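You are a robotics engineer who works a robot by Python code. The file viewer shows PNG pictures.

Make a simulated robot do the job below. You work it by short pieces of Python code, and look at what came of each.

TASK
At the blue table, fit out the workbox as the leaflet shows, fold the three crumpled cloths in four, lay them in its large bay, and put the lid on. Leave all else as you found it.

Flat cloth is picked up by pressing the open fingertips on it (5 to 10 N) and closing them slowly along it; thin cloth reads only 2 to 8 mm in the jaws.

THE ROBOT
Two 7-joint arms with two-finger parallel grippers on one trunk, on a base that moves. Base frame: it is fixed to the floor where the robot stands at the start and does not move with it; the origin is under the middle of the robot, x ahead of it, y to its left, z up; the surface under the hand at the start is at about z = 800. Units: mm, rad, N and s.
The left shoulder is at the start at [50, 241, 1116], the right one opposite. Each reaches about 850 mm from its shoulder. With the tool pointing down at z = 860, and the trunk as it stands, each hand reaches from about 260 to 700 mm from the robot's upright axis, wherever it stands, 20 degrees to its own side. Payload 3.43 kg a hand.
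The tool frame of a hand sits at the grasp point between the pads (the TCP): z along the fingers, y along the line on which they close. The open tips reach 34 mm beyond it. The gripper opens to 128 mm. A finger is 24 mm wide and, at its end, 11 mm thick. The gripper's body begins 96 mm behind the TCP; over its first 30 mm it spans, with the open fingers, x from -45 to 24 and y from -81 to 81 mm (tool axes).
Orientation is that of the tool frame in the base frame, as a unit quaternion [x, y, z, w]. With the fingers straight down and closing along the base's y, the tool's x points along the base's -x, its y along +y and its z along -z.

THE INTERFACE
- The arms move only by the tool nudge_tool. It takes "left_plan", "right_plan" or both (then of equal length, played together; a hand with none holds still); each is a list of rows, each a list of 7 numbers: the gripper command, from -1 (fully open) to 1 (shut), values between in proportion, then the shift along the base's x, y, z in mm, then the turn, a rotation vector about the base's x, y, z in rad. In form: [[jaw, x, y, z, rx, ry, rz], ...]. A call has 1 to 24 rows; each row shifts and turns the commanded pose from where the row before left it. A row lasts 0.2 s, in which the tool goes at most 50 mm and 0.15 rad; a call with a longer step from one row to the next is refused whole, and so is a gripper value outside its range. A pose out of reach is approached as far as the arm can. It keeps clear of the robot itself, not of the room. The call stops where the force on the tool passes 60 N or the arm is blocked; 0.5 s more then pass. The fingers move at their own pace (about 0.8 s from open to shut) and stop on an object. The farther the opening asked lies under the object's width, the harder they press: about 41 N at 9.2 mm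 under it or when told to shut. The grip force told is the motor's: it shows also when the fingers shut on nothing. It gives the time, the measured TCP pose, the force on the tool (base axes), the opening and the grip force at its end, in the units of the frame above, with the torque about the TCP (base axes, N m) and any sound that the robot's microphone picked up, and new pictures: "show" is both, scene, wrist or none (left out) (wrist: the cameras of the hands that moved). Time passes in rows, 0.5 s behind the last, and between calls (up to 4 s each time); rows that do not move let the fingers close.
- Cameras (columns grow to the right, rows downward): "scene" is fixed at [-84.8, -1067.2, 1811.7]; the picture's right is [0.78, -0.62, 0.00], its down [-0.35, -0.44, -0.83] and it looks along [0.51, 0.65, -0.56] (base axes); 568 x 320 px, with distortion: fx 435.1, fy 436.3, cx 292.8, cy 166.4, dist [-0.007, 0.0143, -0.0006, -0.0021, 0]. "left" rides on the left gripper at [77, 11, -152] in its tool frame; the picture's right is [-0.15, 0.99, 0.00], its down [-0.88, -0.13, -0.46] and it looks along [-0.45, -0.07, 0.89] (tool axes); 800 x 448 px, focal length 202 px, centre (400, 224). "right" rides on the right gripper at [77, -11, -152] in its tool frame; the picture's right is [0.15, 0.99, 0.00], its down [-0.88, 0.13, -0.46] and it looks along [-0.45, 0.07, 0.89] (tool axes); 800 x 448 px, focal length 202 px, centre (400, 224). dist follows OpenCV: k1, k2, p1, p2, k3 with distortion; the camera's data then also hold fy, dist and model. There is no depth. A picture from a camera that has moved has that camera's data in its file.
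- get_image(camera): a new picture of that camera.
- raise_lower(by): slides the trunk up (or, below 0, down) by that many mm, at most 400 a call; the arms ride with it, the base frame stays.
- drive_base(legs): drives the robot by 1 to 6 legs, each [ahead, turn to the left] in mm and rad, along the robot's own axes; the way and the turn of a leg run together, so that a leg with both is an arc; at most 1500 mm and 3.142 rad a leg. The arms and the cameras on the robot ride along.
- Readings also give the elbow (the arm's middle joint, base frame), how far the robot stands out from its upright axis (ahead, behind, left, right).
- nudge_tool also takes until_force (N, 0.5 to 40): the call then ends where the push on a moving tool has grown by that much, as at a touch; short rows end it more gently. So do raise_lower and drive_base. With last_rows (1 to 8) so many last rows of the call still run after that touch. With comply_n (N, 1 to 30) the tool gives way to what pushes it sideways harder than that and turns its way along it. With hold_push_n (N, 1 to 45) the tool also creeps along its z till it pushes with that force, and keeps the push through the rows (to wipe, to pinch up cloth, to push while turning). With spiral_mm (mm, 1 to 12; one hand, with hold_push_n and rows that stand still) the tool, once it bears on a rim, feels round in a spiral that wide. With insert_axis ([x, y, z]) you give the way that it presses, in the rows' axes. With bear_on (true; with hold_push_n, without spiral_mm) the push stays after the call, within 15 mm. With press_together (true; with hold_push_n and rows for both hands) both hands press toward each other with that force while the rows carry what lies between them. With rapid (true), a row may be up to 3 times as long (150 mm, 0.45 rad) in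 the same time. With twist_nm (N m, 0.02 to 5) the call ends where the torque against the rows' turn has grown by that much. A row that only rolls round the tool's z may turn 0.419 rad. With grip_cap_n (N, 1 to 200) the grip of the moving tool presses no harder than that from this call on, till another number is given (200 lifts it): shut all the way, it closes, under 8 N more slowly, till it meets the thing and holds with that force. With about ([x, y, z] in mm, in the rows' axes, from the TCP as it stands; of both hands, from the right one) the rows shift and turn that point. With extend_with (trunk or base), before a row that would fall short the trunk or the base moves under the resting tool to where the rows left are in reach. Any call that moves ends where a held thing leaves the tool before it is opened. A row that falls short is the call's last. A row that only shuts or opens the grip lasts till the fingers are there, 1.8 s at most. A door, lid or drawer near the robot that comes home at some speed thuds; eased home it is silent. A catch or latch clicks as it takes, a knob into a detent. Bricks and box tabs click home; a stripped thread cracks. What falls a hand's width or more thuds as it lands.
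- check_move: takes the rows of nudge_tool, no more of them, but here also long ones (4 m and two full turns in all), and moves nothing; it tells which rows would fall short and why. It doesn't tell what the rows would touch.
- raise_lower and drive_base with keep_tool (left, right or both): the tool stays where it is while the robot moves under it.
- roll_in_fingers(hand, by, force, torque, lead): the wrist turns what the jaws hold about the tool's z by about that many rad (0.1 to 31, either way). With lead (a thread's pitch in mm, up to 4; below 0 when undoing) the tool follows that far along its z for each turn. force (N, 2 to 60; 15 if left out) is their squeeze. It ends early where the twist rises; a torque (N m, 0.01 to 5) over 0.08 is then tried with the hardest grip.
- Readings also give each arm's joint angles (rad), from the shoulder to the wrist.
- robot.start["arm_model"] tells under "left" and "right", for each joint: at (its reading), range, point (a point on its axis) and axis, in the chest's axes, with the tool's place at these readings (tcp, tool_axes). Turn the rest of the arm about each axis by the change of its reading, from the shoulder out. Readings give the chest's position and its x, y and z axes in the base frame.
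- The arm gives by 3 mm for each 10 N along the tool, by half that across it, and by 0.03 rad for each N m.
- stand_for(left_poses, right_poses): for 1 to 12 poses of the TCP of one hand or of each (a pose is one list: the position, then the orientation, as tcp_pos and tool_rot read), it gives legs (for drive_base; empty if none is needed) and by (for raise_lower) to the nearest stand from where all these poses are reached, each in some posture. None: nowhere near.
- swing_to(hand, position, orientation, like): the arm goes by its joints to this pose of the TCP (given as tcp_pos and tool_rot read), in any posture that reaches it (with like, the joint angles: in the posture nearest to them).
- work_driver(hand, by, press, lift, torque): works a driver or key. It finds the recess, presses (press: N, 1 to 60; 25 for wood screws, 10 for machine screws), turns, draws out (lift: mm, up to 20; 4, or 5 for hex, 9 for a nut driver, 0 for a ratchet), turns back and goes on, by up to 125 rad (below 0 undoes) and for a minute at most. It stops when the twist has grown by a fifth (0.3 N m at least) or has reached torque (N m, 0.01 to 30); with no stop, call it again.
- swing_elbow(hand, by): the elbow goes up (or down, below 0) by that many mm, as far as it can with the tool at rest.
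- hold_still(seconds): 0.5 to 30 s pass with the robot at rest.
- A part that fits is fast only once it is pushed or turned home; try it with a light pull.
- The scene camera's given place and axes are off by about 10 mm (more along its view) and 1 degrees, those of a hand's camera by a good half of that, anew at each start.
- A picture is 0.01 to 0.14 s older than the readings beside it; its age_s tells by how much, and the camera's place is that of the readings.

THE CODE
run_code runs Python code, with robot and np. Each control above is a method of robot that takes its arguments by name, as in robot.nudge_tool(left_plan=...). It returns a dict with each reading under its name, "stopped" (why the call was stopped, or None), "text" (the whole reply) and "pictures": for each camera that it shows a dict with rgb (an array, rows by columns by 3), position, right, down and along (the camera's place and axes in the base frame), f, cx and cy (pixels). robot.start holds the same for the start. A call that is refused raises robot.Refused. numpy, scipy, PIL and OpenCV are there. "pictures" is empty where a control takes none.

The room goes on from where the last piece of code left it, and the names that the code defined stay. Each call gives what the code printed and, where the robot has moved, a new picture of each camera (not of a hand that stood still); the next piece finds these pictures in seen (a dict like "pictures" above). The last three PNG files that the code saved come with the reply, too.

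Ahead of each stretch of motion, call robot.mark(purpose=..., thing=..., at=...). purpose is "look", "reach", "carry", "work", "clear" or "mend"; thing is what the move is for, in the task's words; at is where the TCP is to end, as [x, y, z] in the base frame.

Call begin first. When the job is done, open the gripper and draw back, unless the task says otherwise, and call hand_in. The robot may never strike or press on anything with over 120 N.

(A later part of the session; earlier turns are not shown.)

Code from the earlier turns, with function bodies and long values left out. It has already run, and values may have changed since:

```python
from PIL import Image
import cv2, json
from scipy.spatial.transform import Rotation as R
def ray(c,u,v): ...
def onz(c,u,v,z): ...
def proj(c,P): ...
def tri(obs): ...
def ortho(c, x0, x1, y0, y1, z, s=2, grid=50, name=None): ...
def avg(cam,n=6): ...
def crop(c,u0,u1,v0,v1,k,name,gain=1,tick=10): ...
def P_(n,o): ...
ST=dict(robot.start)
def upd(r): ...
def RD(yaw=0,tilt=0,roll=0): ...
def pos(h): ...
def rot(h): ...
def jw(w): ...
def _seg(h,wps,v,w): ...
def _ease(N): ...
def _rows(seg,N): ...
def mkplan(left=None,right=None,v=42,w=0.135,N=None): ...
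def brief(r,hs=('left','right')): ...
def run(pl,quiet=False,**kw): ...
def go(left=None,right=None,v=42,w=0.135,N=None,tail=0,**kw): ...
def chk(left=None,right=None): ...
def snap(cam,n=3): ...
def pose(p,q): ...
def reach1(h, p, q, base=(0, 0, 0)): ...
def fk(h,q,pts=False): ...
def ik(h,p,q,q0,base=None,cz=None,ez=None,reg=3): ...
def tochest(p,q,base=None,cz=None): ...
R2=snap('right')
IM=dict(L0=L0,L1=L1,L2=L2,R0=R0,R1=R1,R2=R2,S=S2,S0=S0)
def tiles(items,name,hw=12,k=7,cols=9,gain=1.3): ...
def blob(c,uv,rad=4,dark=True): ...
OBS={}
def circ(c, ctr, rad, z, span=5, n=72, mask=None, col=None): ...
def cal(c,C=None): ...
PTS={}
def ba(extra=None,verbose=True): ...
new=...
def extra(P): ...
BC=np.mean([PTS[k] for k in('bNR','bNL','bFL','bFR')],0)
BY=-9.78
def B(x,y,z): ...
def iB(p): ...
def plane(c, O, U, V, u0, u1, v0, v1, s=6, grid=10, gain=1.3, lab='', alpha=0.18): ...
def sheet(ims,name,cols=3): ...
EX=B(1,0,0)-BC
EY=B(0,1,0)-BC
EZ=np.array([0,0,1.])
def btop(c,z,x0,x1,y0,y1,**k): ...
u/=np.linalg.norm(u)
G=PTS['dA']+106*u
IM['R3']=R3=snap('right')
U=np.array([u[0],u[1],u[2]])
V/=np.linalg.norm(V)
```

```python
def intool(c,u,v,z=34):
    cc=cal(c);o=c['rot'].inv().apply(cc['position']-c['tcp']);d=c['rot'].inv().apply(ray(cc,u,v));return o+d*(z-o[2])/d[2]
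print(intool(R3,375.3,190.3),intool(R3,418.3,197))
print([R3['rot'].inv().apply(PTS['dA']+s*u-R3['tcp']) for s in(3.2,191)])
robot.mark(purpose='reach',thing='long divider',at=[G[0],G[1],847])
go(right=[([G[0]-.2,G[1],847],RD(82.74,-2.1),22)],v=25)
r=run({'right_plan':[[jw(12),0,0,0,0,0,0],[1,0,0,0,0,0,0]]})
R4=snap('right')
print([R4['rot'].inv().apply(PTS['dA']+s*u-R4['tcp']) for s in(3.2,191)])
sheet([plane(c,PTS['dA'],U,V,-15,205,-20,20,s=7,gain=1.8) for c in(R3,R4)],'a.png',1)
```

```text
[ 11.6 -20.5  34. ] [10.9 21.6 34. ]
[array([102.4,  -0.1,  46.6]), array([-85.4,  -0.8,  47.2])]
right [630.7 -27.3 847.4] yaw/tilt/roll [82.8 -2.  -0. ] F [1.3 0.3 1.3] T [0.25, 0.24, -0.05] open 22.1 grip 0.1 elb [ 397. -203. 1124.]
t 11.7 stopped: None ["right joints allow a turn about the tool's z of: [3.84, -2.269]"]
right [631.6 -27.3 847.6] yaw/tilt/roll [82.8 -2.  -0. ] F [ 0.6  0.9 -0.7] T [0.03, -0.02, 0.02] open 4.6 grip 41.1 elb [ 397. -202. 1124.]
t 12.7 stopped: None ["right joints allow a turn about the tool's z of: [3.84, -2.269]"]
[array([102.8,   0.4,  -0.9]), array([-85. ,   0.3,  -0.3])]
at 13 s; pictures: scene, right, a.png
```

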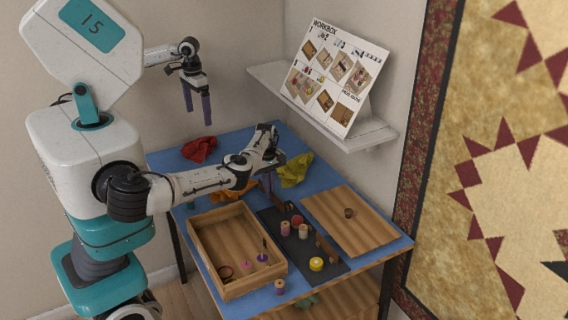

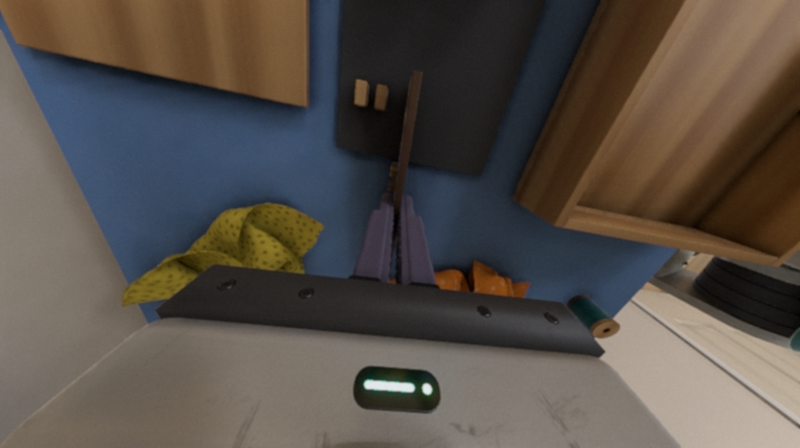

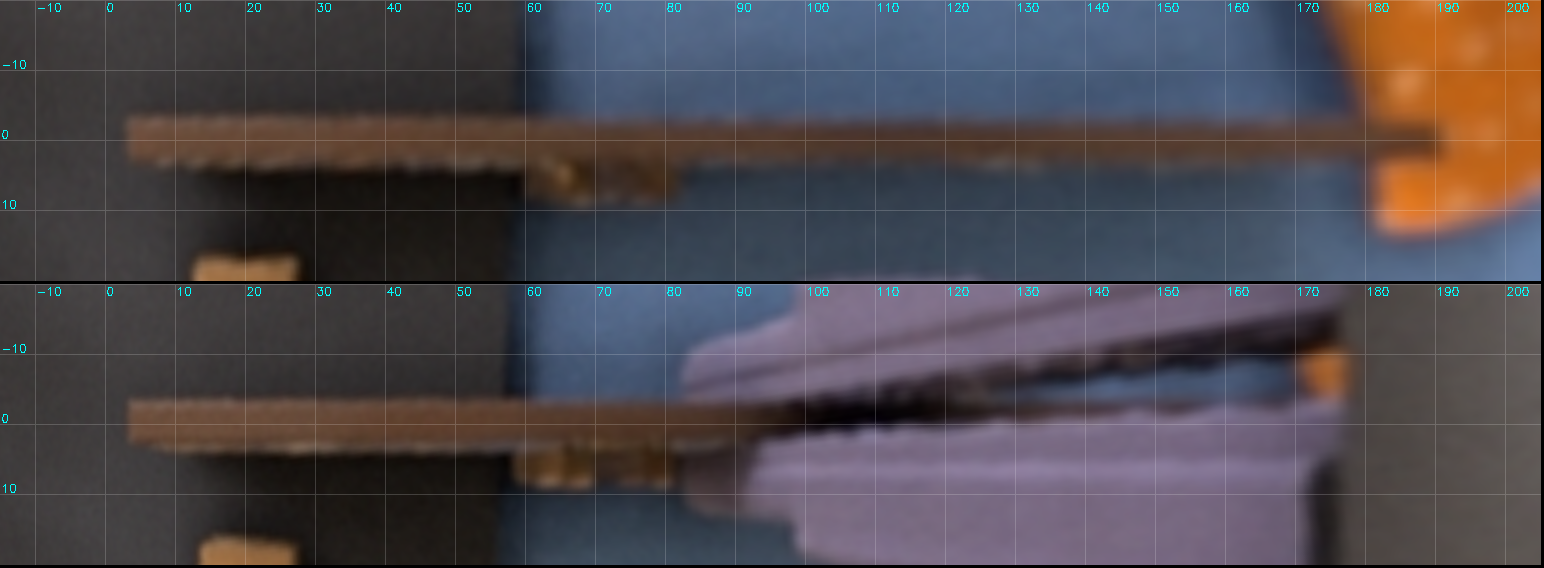

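```python
T=B(8.9,-29.5,918)
robot.mark(purpose='carry',thing='long divider',at=list(B(8.9,-29.5,856)))
p=pos('right')
w=[(p+[0,0,55],None),(p+[-35,-25,90],RD(70,-1)),(T+[15,12,20],RD(-5)),(T,RD(BY))]
chk(right=w)
go(right=w,tail=1)
IM['R5']=R5=snap('right');L5=snap('left');S5=snap('scene')
print(iB(pos('right')))
sheet([btop(R5,847,-110,110,-80,20,s=4,lab='847',gain=1.6),btop(R5,867,-110,110,-80,20,s=4,lab='867',gain=1.6),btop(R5,873.5,-110,110,-80,20,s=4,lab='873',gain=1.6),btop(R5,918.6,-110,110,-80,20,s=4,lab='918',gain=1.6)],'a.png',4)
Image.fromarray(plane(L5,B(0,-26.5,0),EX,EZ,-110,110,930,800,s=6,gain=1.3)).save('b.png')
```

```text
every row is in reach
right [ 385.4 -210.   917.9] yaw/tilt/roll [-9.9 -0.2 -0. ] F [0.6 0.2 0.8] T [-0.07, 0.14, -0.08] open 4.6 grip 40.8 elb [ 269. -484. 1114.]
t 16.4 stopped: None ["right joints allow a turn about the tool's z of: [1.571, -4.363]"]
[  8.6 -29.3 917.9]
at 16 s; pictures: scene, right, a.png, b.png
```

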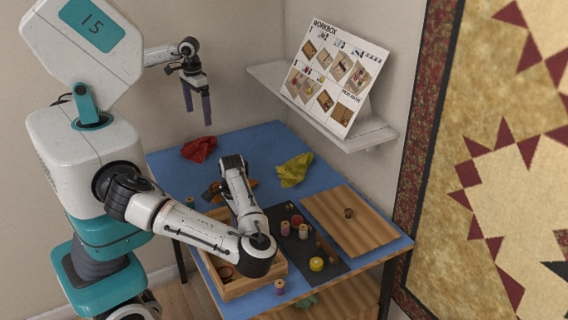

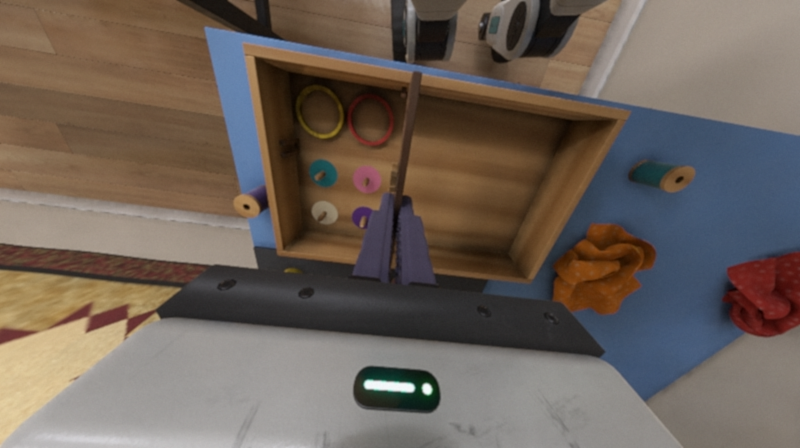

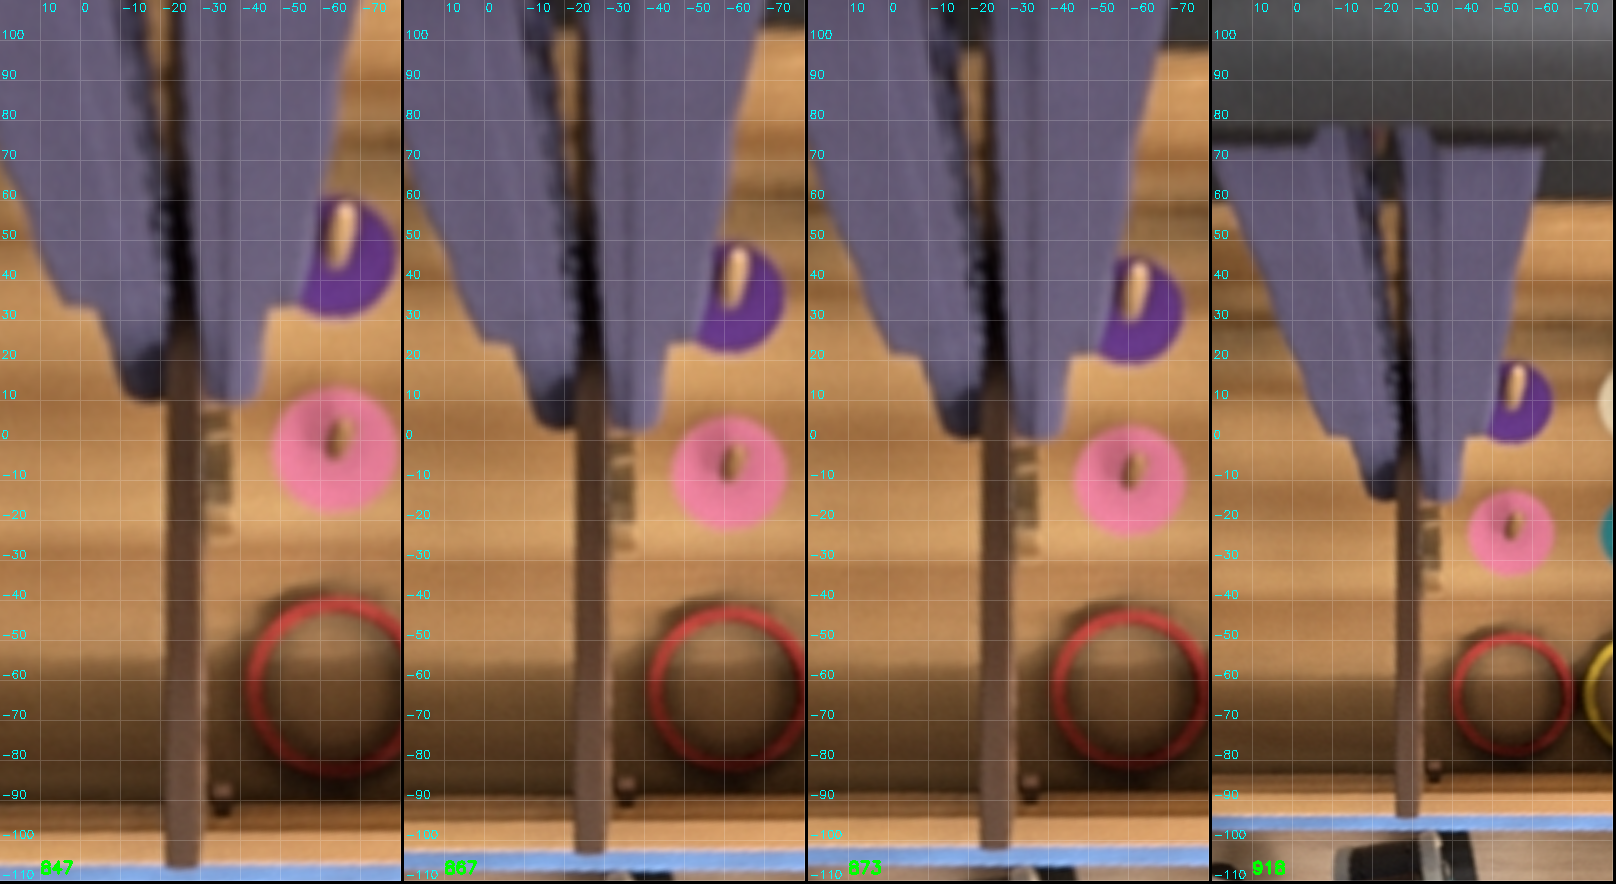

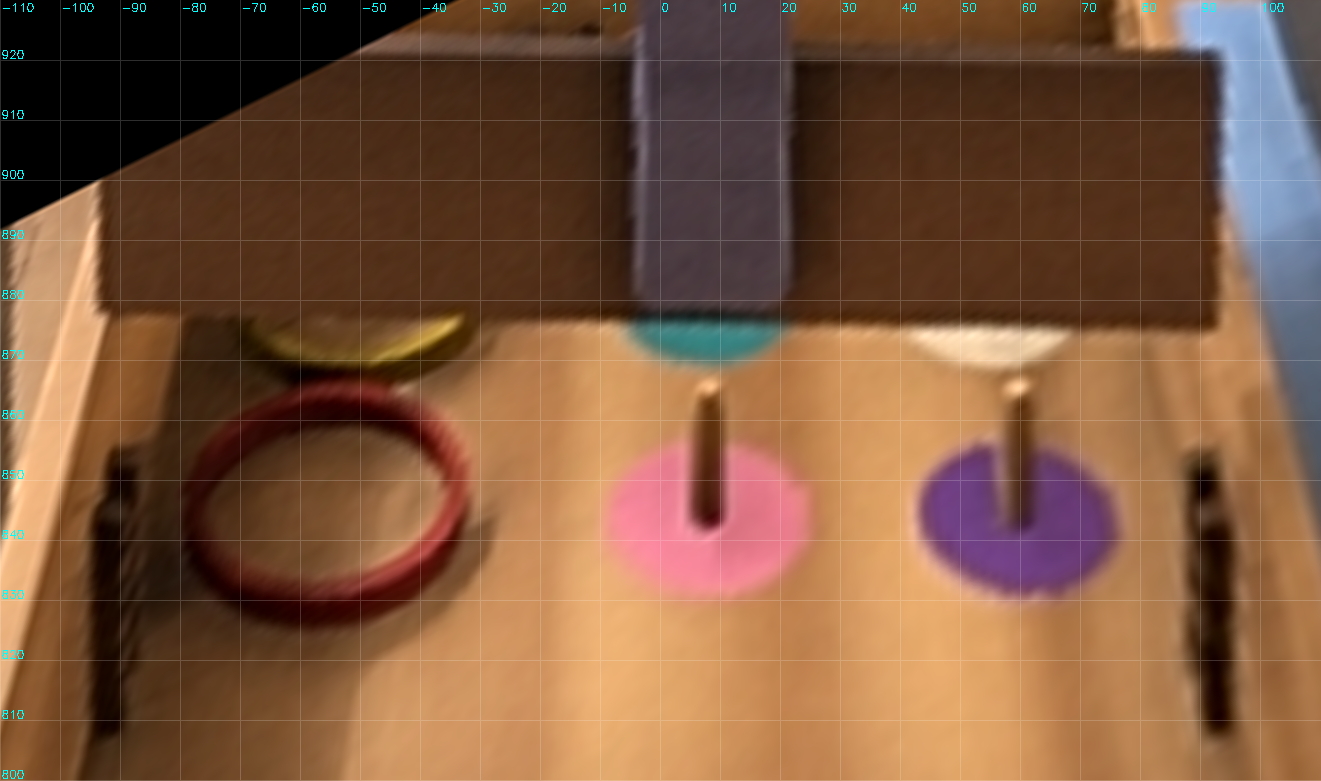

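```python
r=go(right=[(B(9.0,-29.5,912),RD(BY,.35)),(B(9.0,-29.5,850),RD(BY,.35))],v=5,until_force=8)
print(iB(pos('right')))
R6=snap('right');L6=snap('left')
Image.fromarray(plane(L6,B(0,-26.5,0),EX,EZ,-110,110,900,800,s=6,gain=1.3)).save('b.png')
sheet([btop(R6,847,-110,20,-80,20,s=6,lab='847',gain=1.6),btop(R6,856,-110,20,-80,20,s=6,lab='856',gain=1.6)],'a.png',4)
```

```text
right [ 386.  -210.1  853.6] yaw/tilt/roll [-9.9  0.7  0.2] F [-0.5  0.5  2. ] T [-0.08, -0.09, 0.04] open 4.6 grip 41.5 elb [ 256. -483. 1091.]
t 20.3 stopped: stopped in row 16 (right hand): the force on the tool changed by as much as was asked; the commanded pose now lies on the row's line, as far along as the tool got ["right joints allow a turn about the tool's z of: [1.92, -4.538]", "stopped in row 16 (right hand): the force on the tool changed by as much as was asked; the commanded pose now lies on the row's line, as far along as the tool got"]
[  9.2 -29.3 853.6]
at 20 s; pictures: scene, right, b.png, a.png
```

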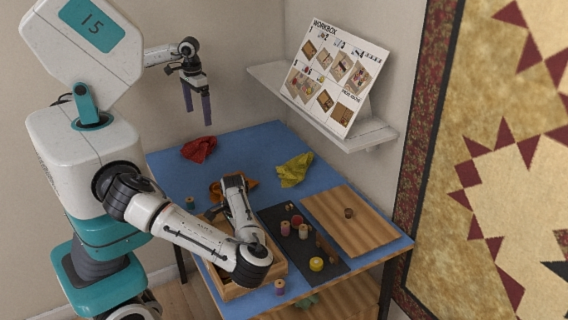

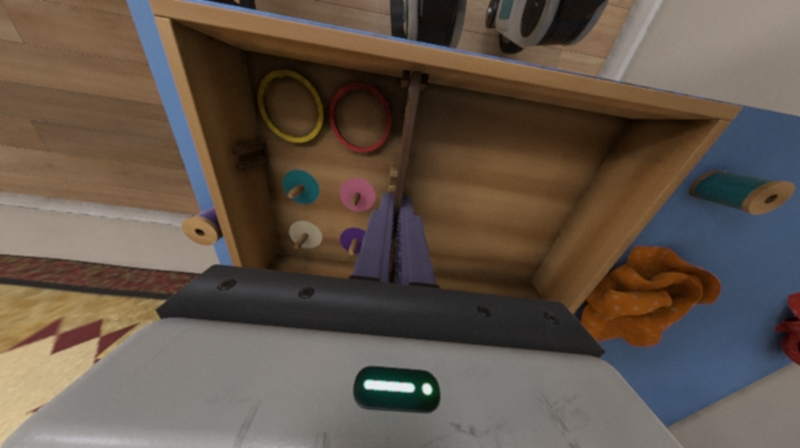

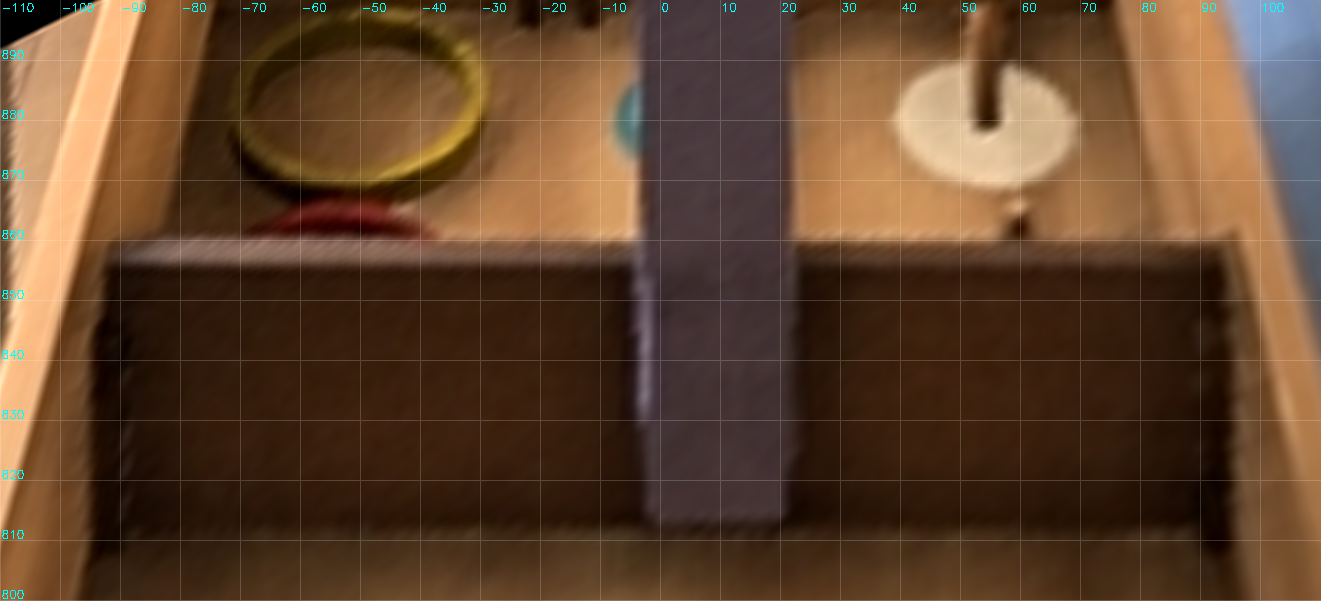

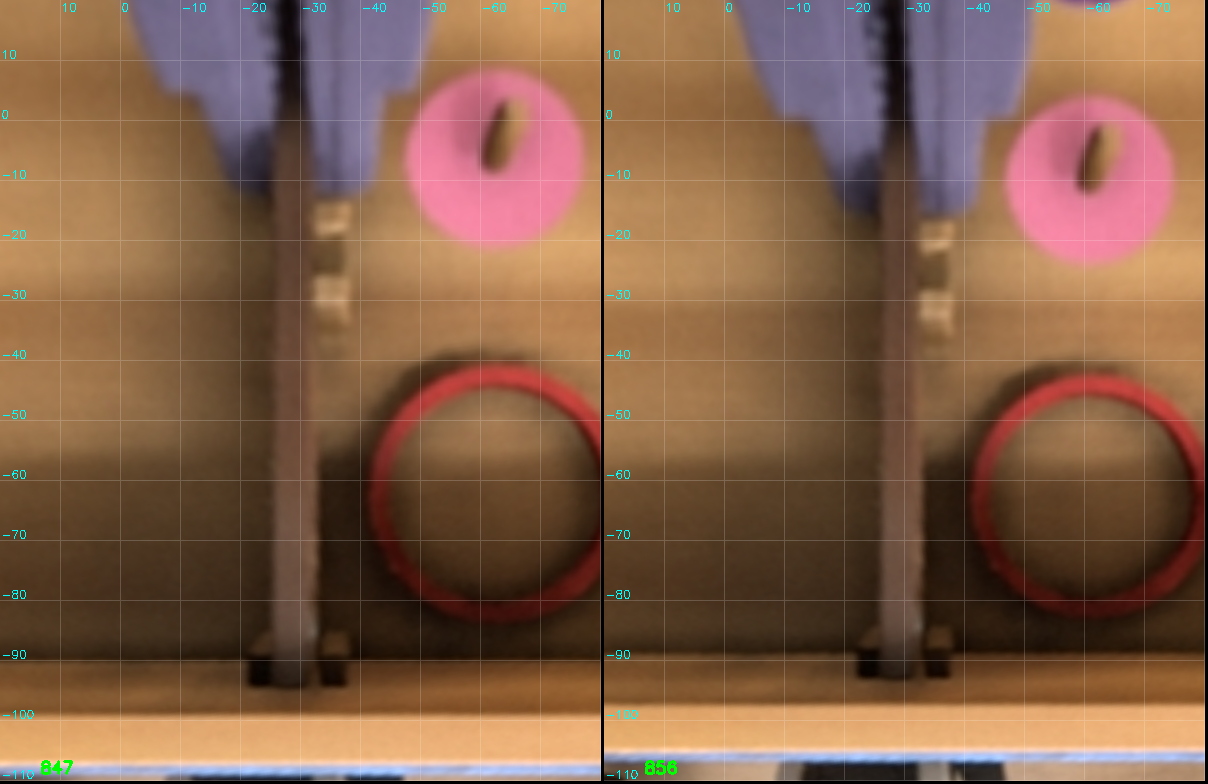

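```python
sheet([btop(IM[n],850,225,300,-230,-40,s=4,lab=n+' 850',gain=1.5) for n in('R1','L1','L0','S','L2')]+[btop(R5,850,225,300,-230,-40,s=4,lab='R5')],'a.png',2)
sheet([plane(IM[n],B(256,0,0),EY,EZ,-40,-230,870,795,s=4,lab=n,gain=1.5) for n in('R1','L1','L0','S')],'b.png',2)
```

```text
at 20 s; pictures: a.png, b.png
```

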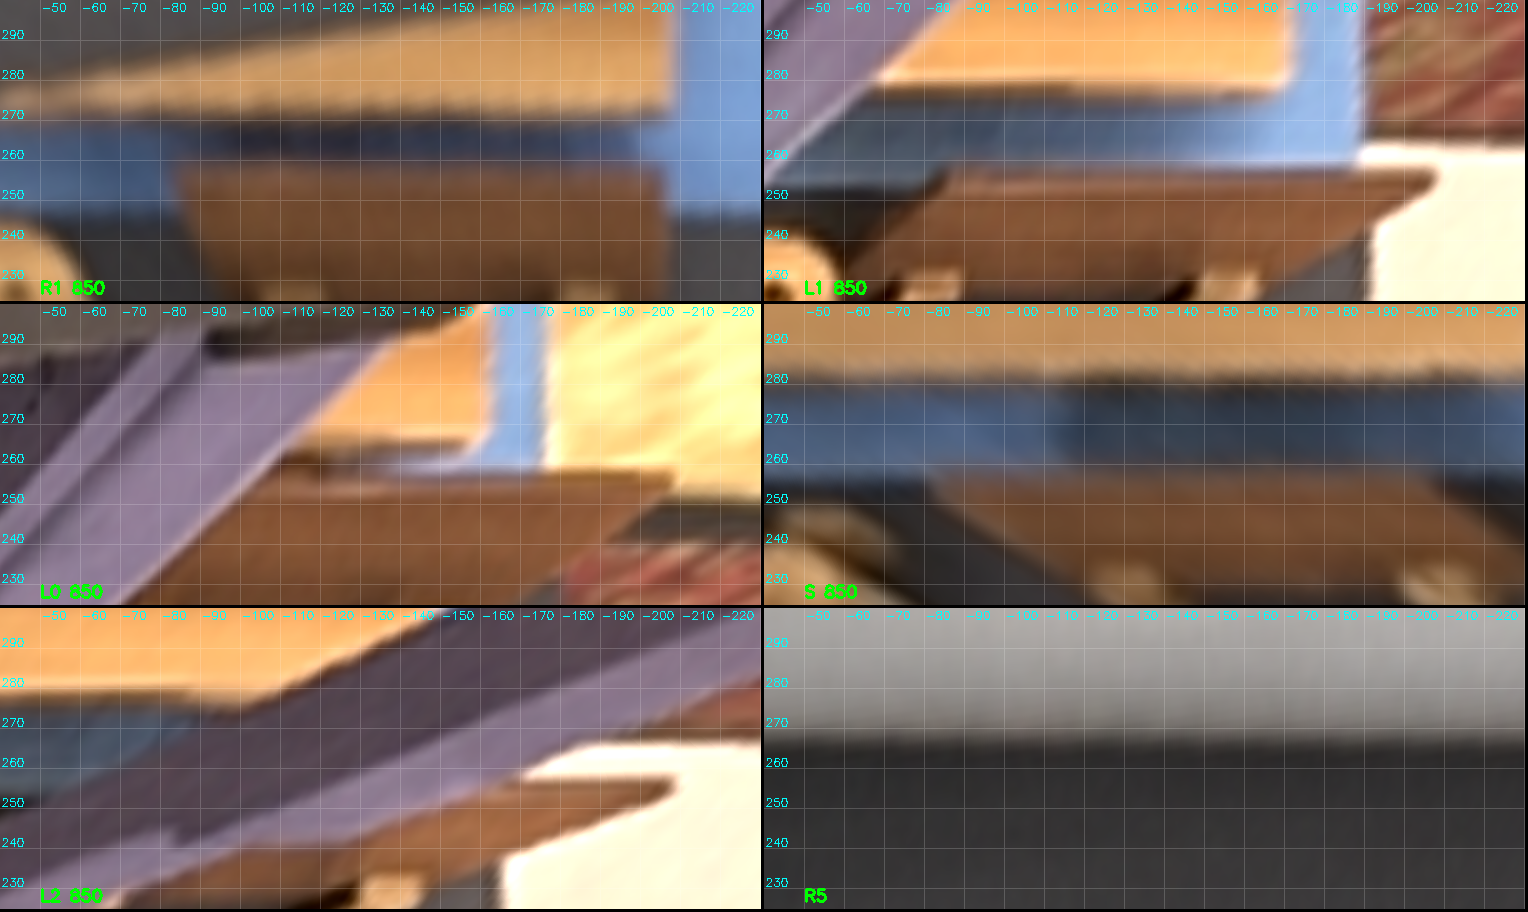

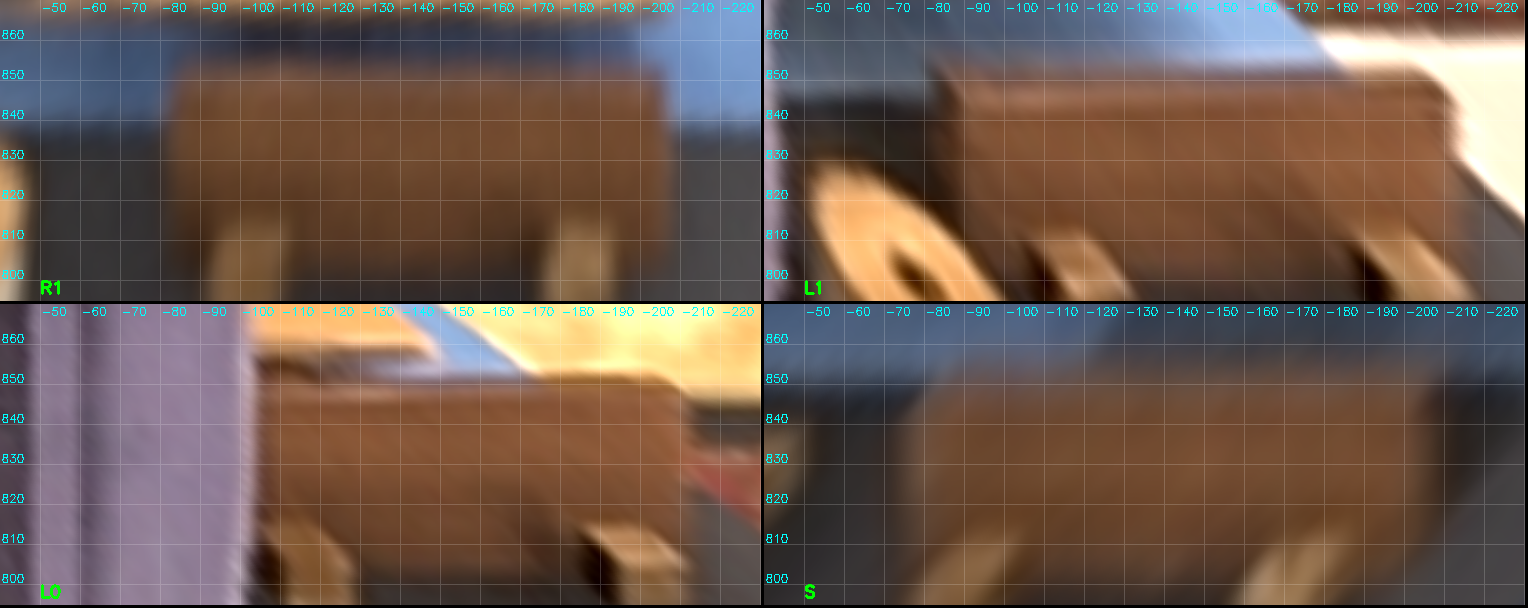

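```python
def grip(h,w,n=1,**kw):
    return run({h+'_plan':[[jw(w),0,0,0,0,0,0]]*n},**kw)
robot.mark(purpose='clear',thing='long divider',at=list(B(9,-29.5,915)))
grip('right',17,quiet=True)
robot.mark(purpose='reach',thing='short divider',at=list(B(255,-145.5,852)))
w=[(B(9,-29.5,912),None,17),(B(60,-55,935),RD(10),34),(B(235,-137,925),RD(75)),(B(255,-145.5,895),RD(BY+90))]
chk(right=w)
go(right=w,tail=1)
IM['R7']=R7=snap('right');L7=snap('left');S7=snap('scene')
print(iB(pos('right')))
Image.fromarray(btop(R7,849.5,225,285,-220,-70,s=9,gain=1.5)).save('a.png')
Image.fromarray(btop(L7,856,-110,110,-170,20,s=5,gain=1.5)).save('b.png')
```

```text
every row is in reach
right [ 608.4 -366.7  894.7] yaw/tilt/roll [80.3  0.  -0.2] F [-1.1  0.2  0.1] T [-0.04, -0.27, -0.1] open 33.7 grip 0.1 elb [ 319. -450. 1136.]
t 24.9 stopped: None ["right joints allow a turn about the tool's z of: [4.538, -1.92]"]
[ 254.9 -145.9  894.7]
at 25 s; pictures: scene, right, a.png, b.png
```

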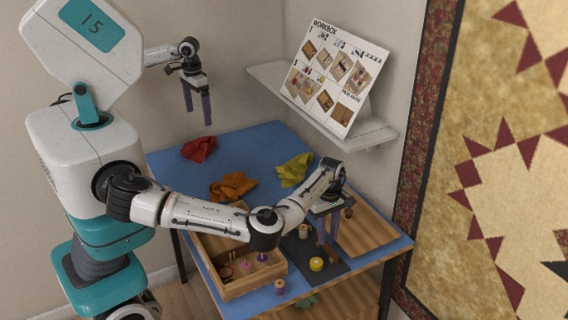

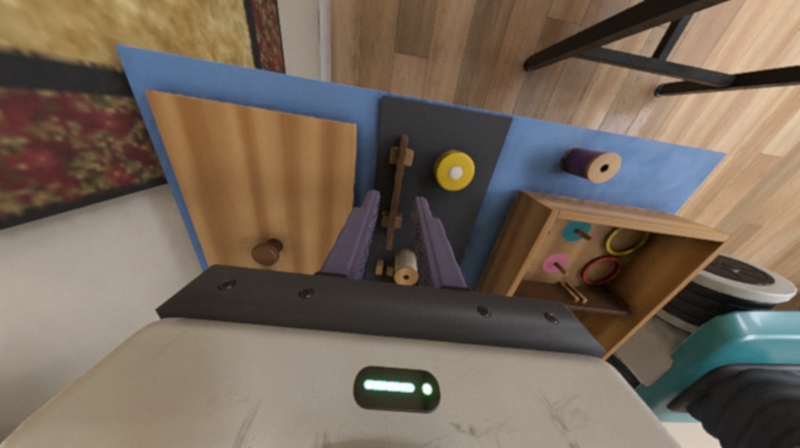

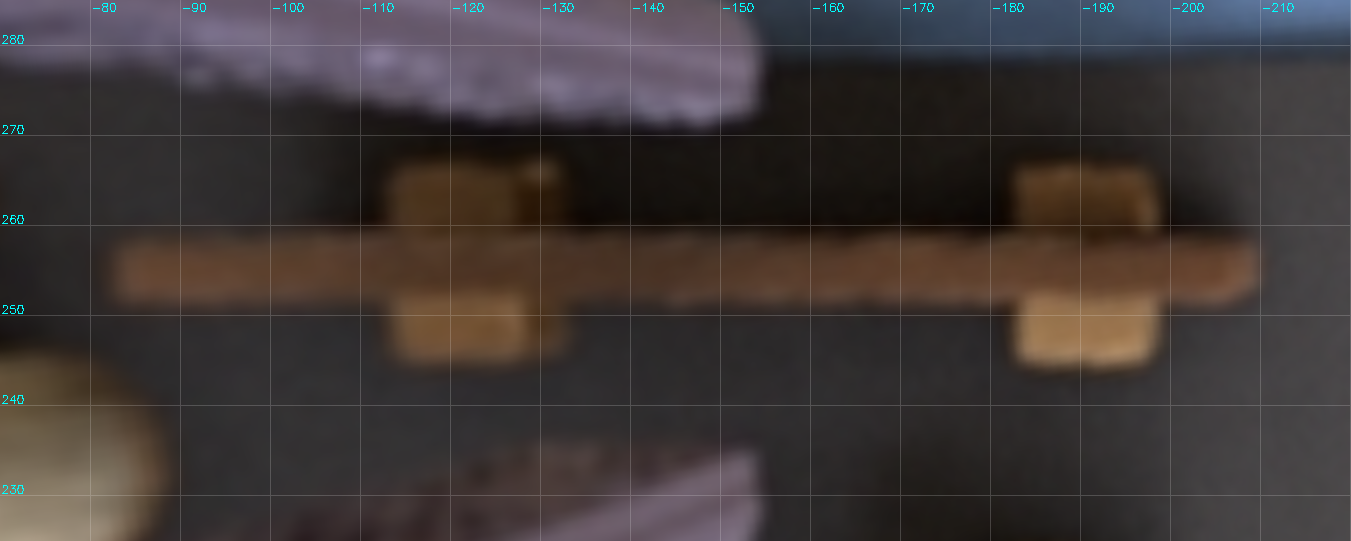

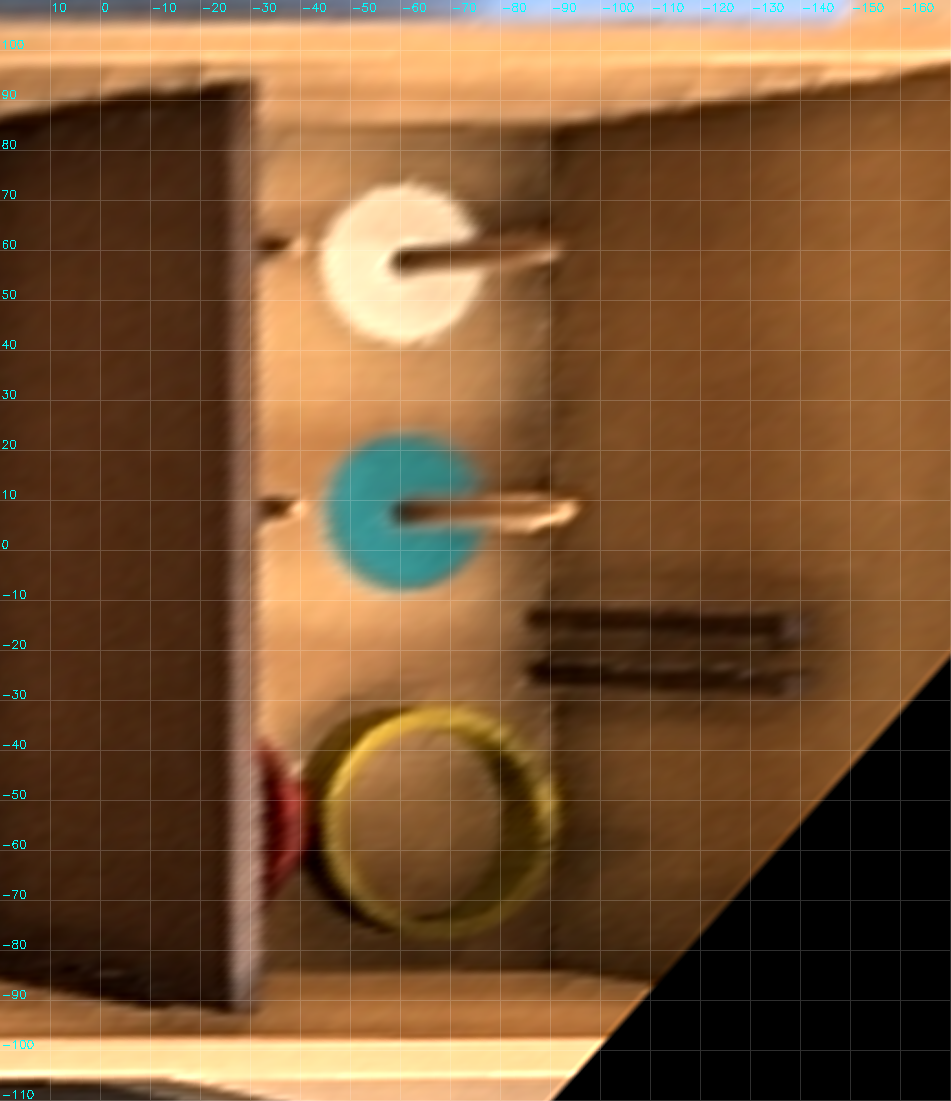

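```python
robot.mark(purpose='reach',thing='short divider',at=list(B(255.2,-145,851)))
go(right=[(B(255.2,-145,851),RD(BY+90),20)],v=25,quiet=True)
r=run({'right_plan':[[jw(12),0,0,0,0,0,0],[1,0,0,0,0,0,0]]})
print(iB(pos('right')))
R8=snap('right')
a=btop(R8,849.5,225,285,-220,-70,s=9,gain=1.5)
if 3<ST['right_opening']<8:
    robot.mark(purpose='carry',thing='short divider',at=list(B(-21,-95,857)))
    p=iB(pos('right'))
    w=[(B(p[0],p[1],895),None),(B(220,-140,935),None),(B(5,-98,935),None),(B(-21,-95,919),RD(BY+90))]
    go(right=w,tail=1)
    print(iB(pos('right')))
    IM['R9']=R9=snap('right');L9=snap('left')
    zt=pos('right')[2]-1.5
    sheet([a,btop(R9,zt,-50,10,-170,-20,s=9,gain=1.5,lab='top'),btop(R9,847,-50,10,-170,-20,s=9,gain=1.8,lab='847')],'a.png',1)
    Image.fromarray(btop(R9,867,-110,110,-175,175,s=4,gain=1.5)).save('b.png')
```

```text
right [ 608.7 -365.6  850.6] yaw/tilt/roll [80.3 -0.4  0. ] F [-0.6  1.   0.3] T [-0.04, -0.3, 0.11] open 4.6 grip 41.2 elb [ 320. -441. 1118.]
t 27.1 stopped: None ["right joints allow a turn about the tool's z of: [4.189, -1.92]"]
[ 255.  -144.7  850.6]
right [ 344.1 -269.9  919.1] yaw/tilt/roll [79.8  0.3 -0.1] F [ 1.3  0.7 -0.5] T [0.07, 0.13, -0.19] open 4.6 grip 41.0 elb [ 196. -533. 1159.]
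t 29.7 stopped: None ["right joints allow a turn about the tool's z of: [3.316, -2.618]"]
[-22.  -95.4 919.1]
at 30 s; pictures: scene, right, a.png, b.png
```

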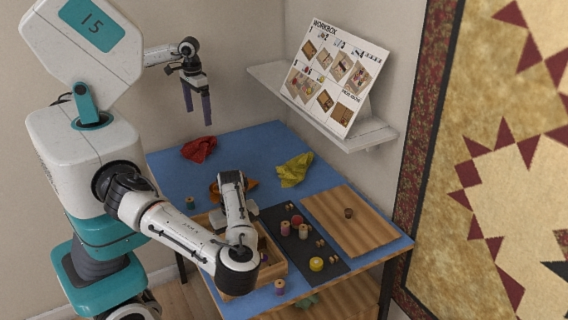

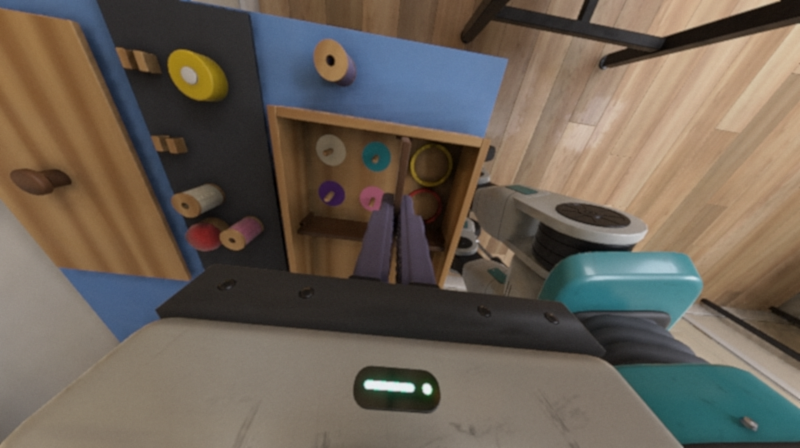

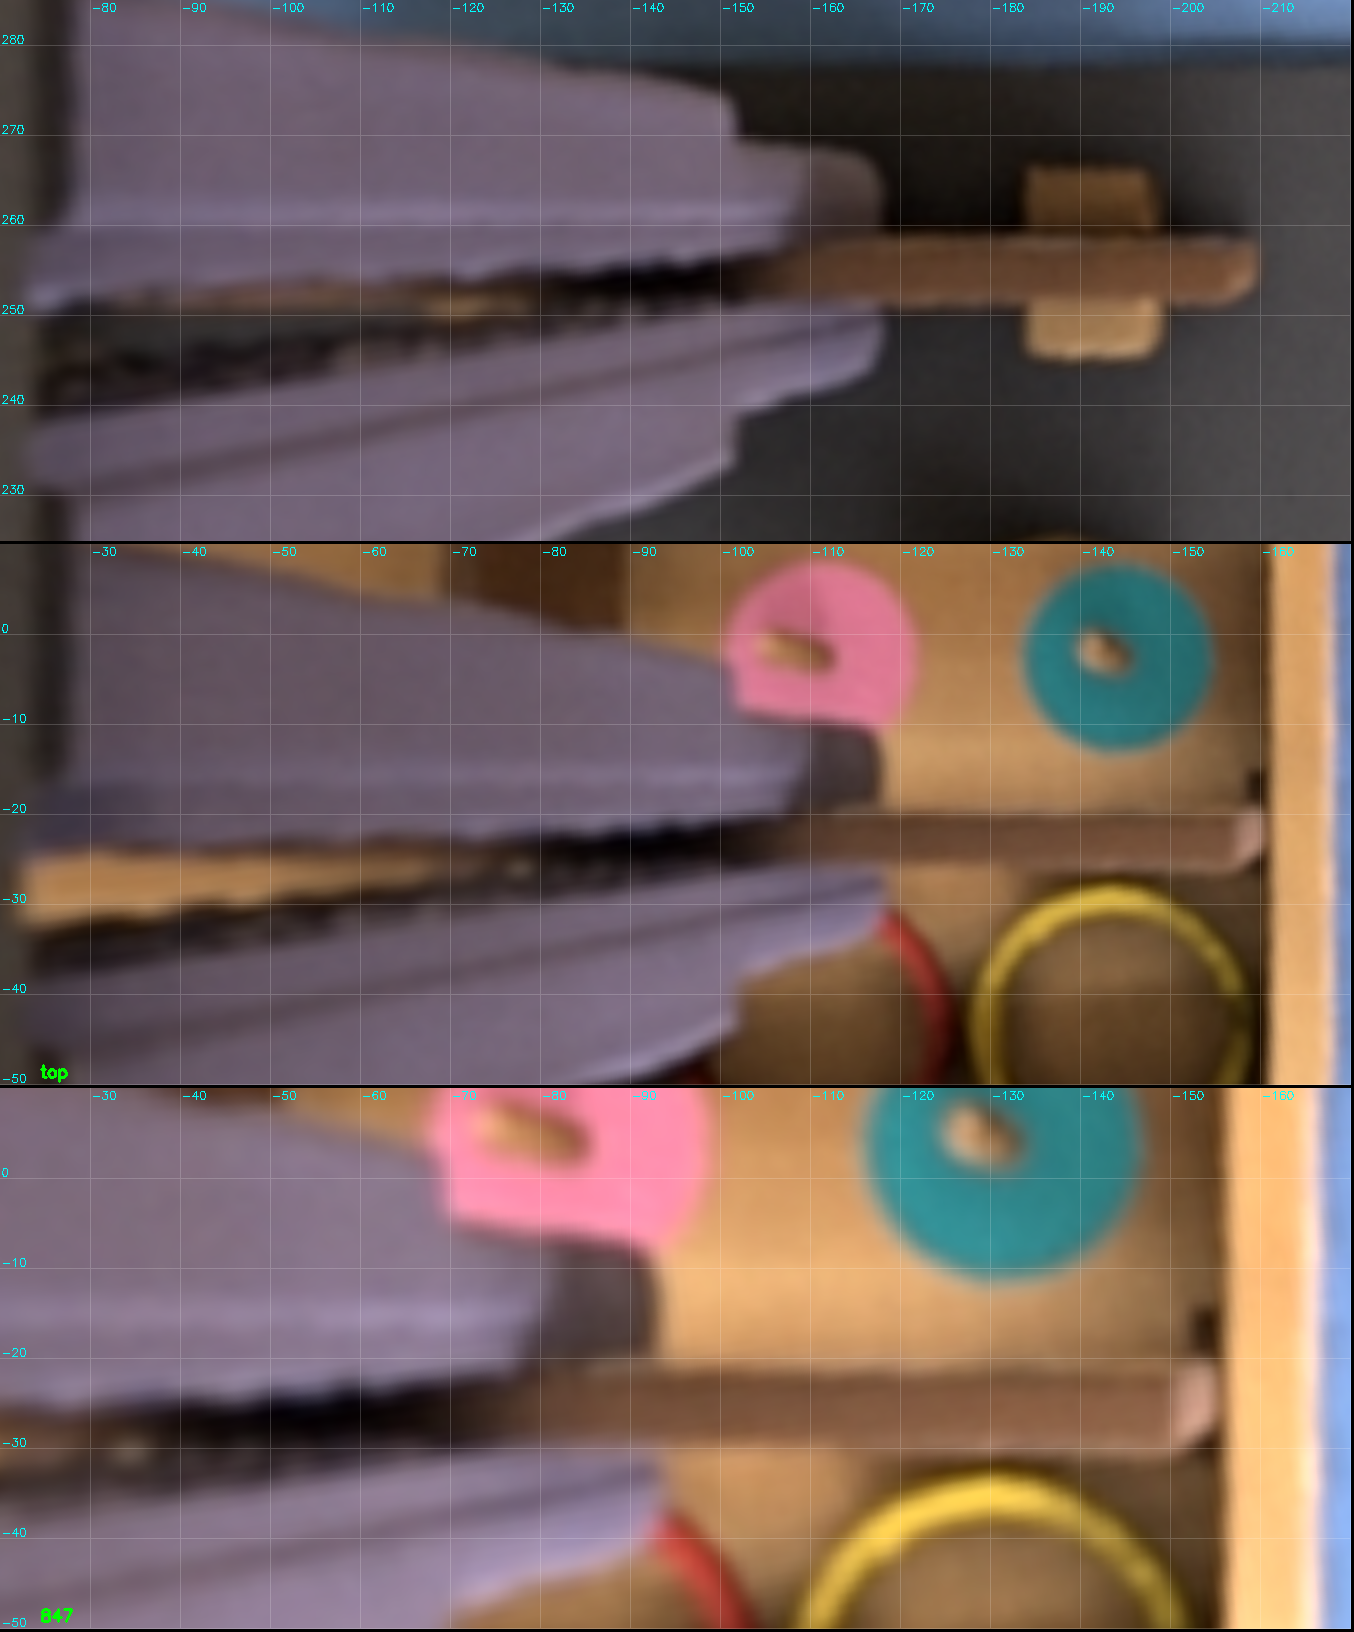

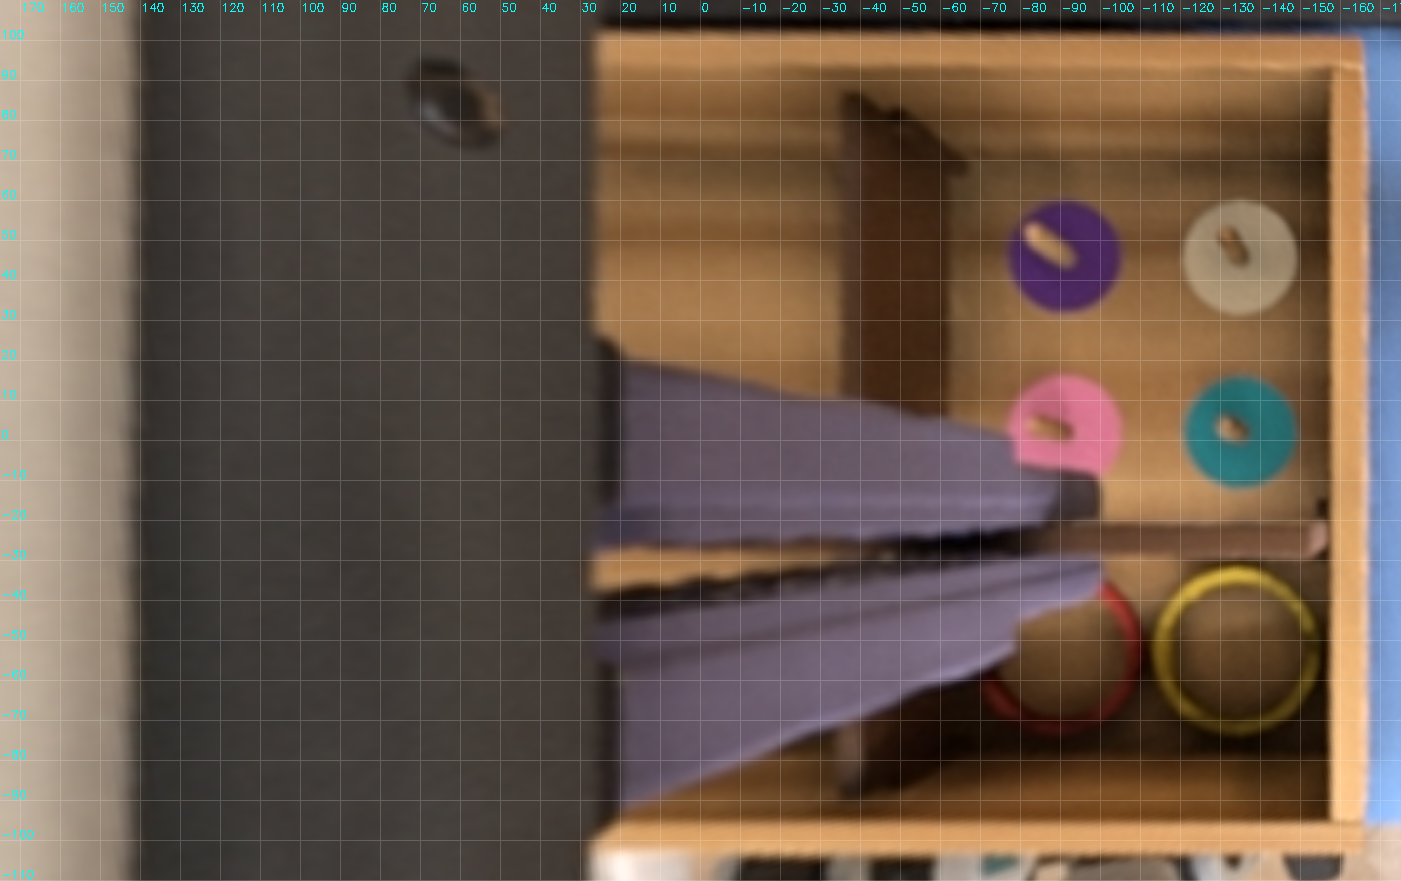

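```python
q=RD(BY+90,-.3)
r=go(right=[(B(-20.9,-94.8,912),q),(B(-20.9,-94.8,853),q)],v=5,until_force=8)
print(iB(pos('right')))
R10=snap('right');L10=snap('left');S10=snap('scene')
sheet([btop(R10,856,-50,10,-170,-20,s=9,gain=1.8,lab='856'),btop(L10,856,-50,10,-170,-20,s=9,gain=1.8,lab='856 L')],'a.png',1)
```

```text
right [ 345.2 -269.5  854.7] yaw/tilt/roll [80.5 -0.4  0.2] F [-0.6  1.1  0.3] T [-0.08, 0.13, -0.03] open 4.6 grip 41.3 elb [ 199. -526. 1136.]
t 33.6 stopped: stopped in row 16 (right hand): the force on the tool changed by as much as was asked; the commanded pose now lies on the row's line, as far along as the tool got ["right joints allow a turn about the tool's z of: [3.316, -2.618]", "stopped in row 16 (right hand): the force on the tool changed by as much as was asked; the commanded pose now lies on the row's line, as far along as the tool got"]
[-21.  -94.8 854.7]
at 34 s; pictures: scene, right, a.png
```

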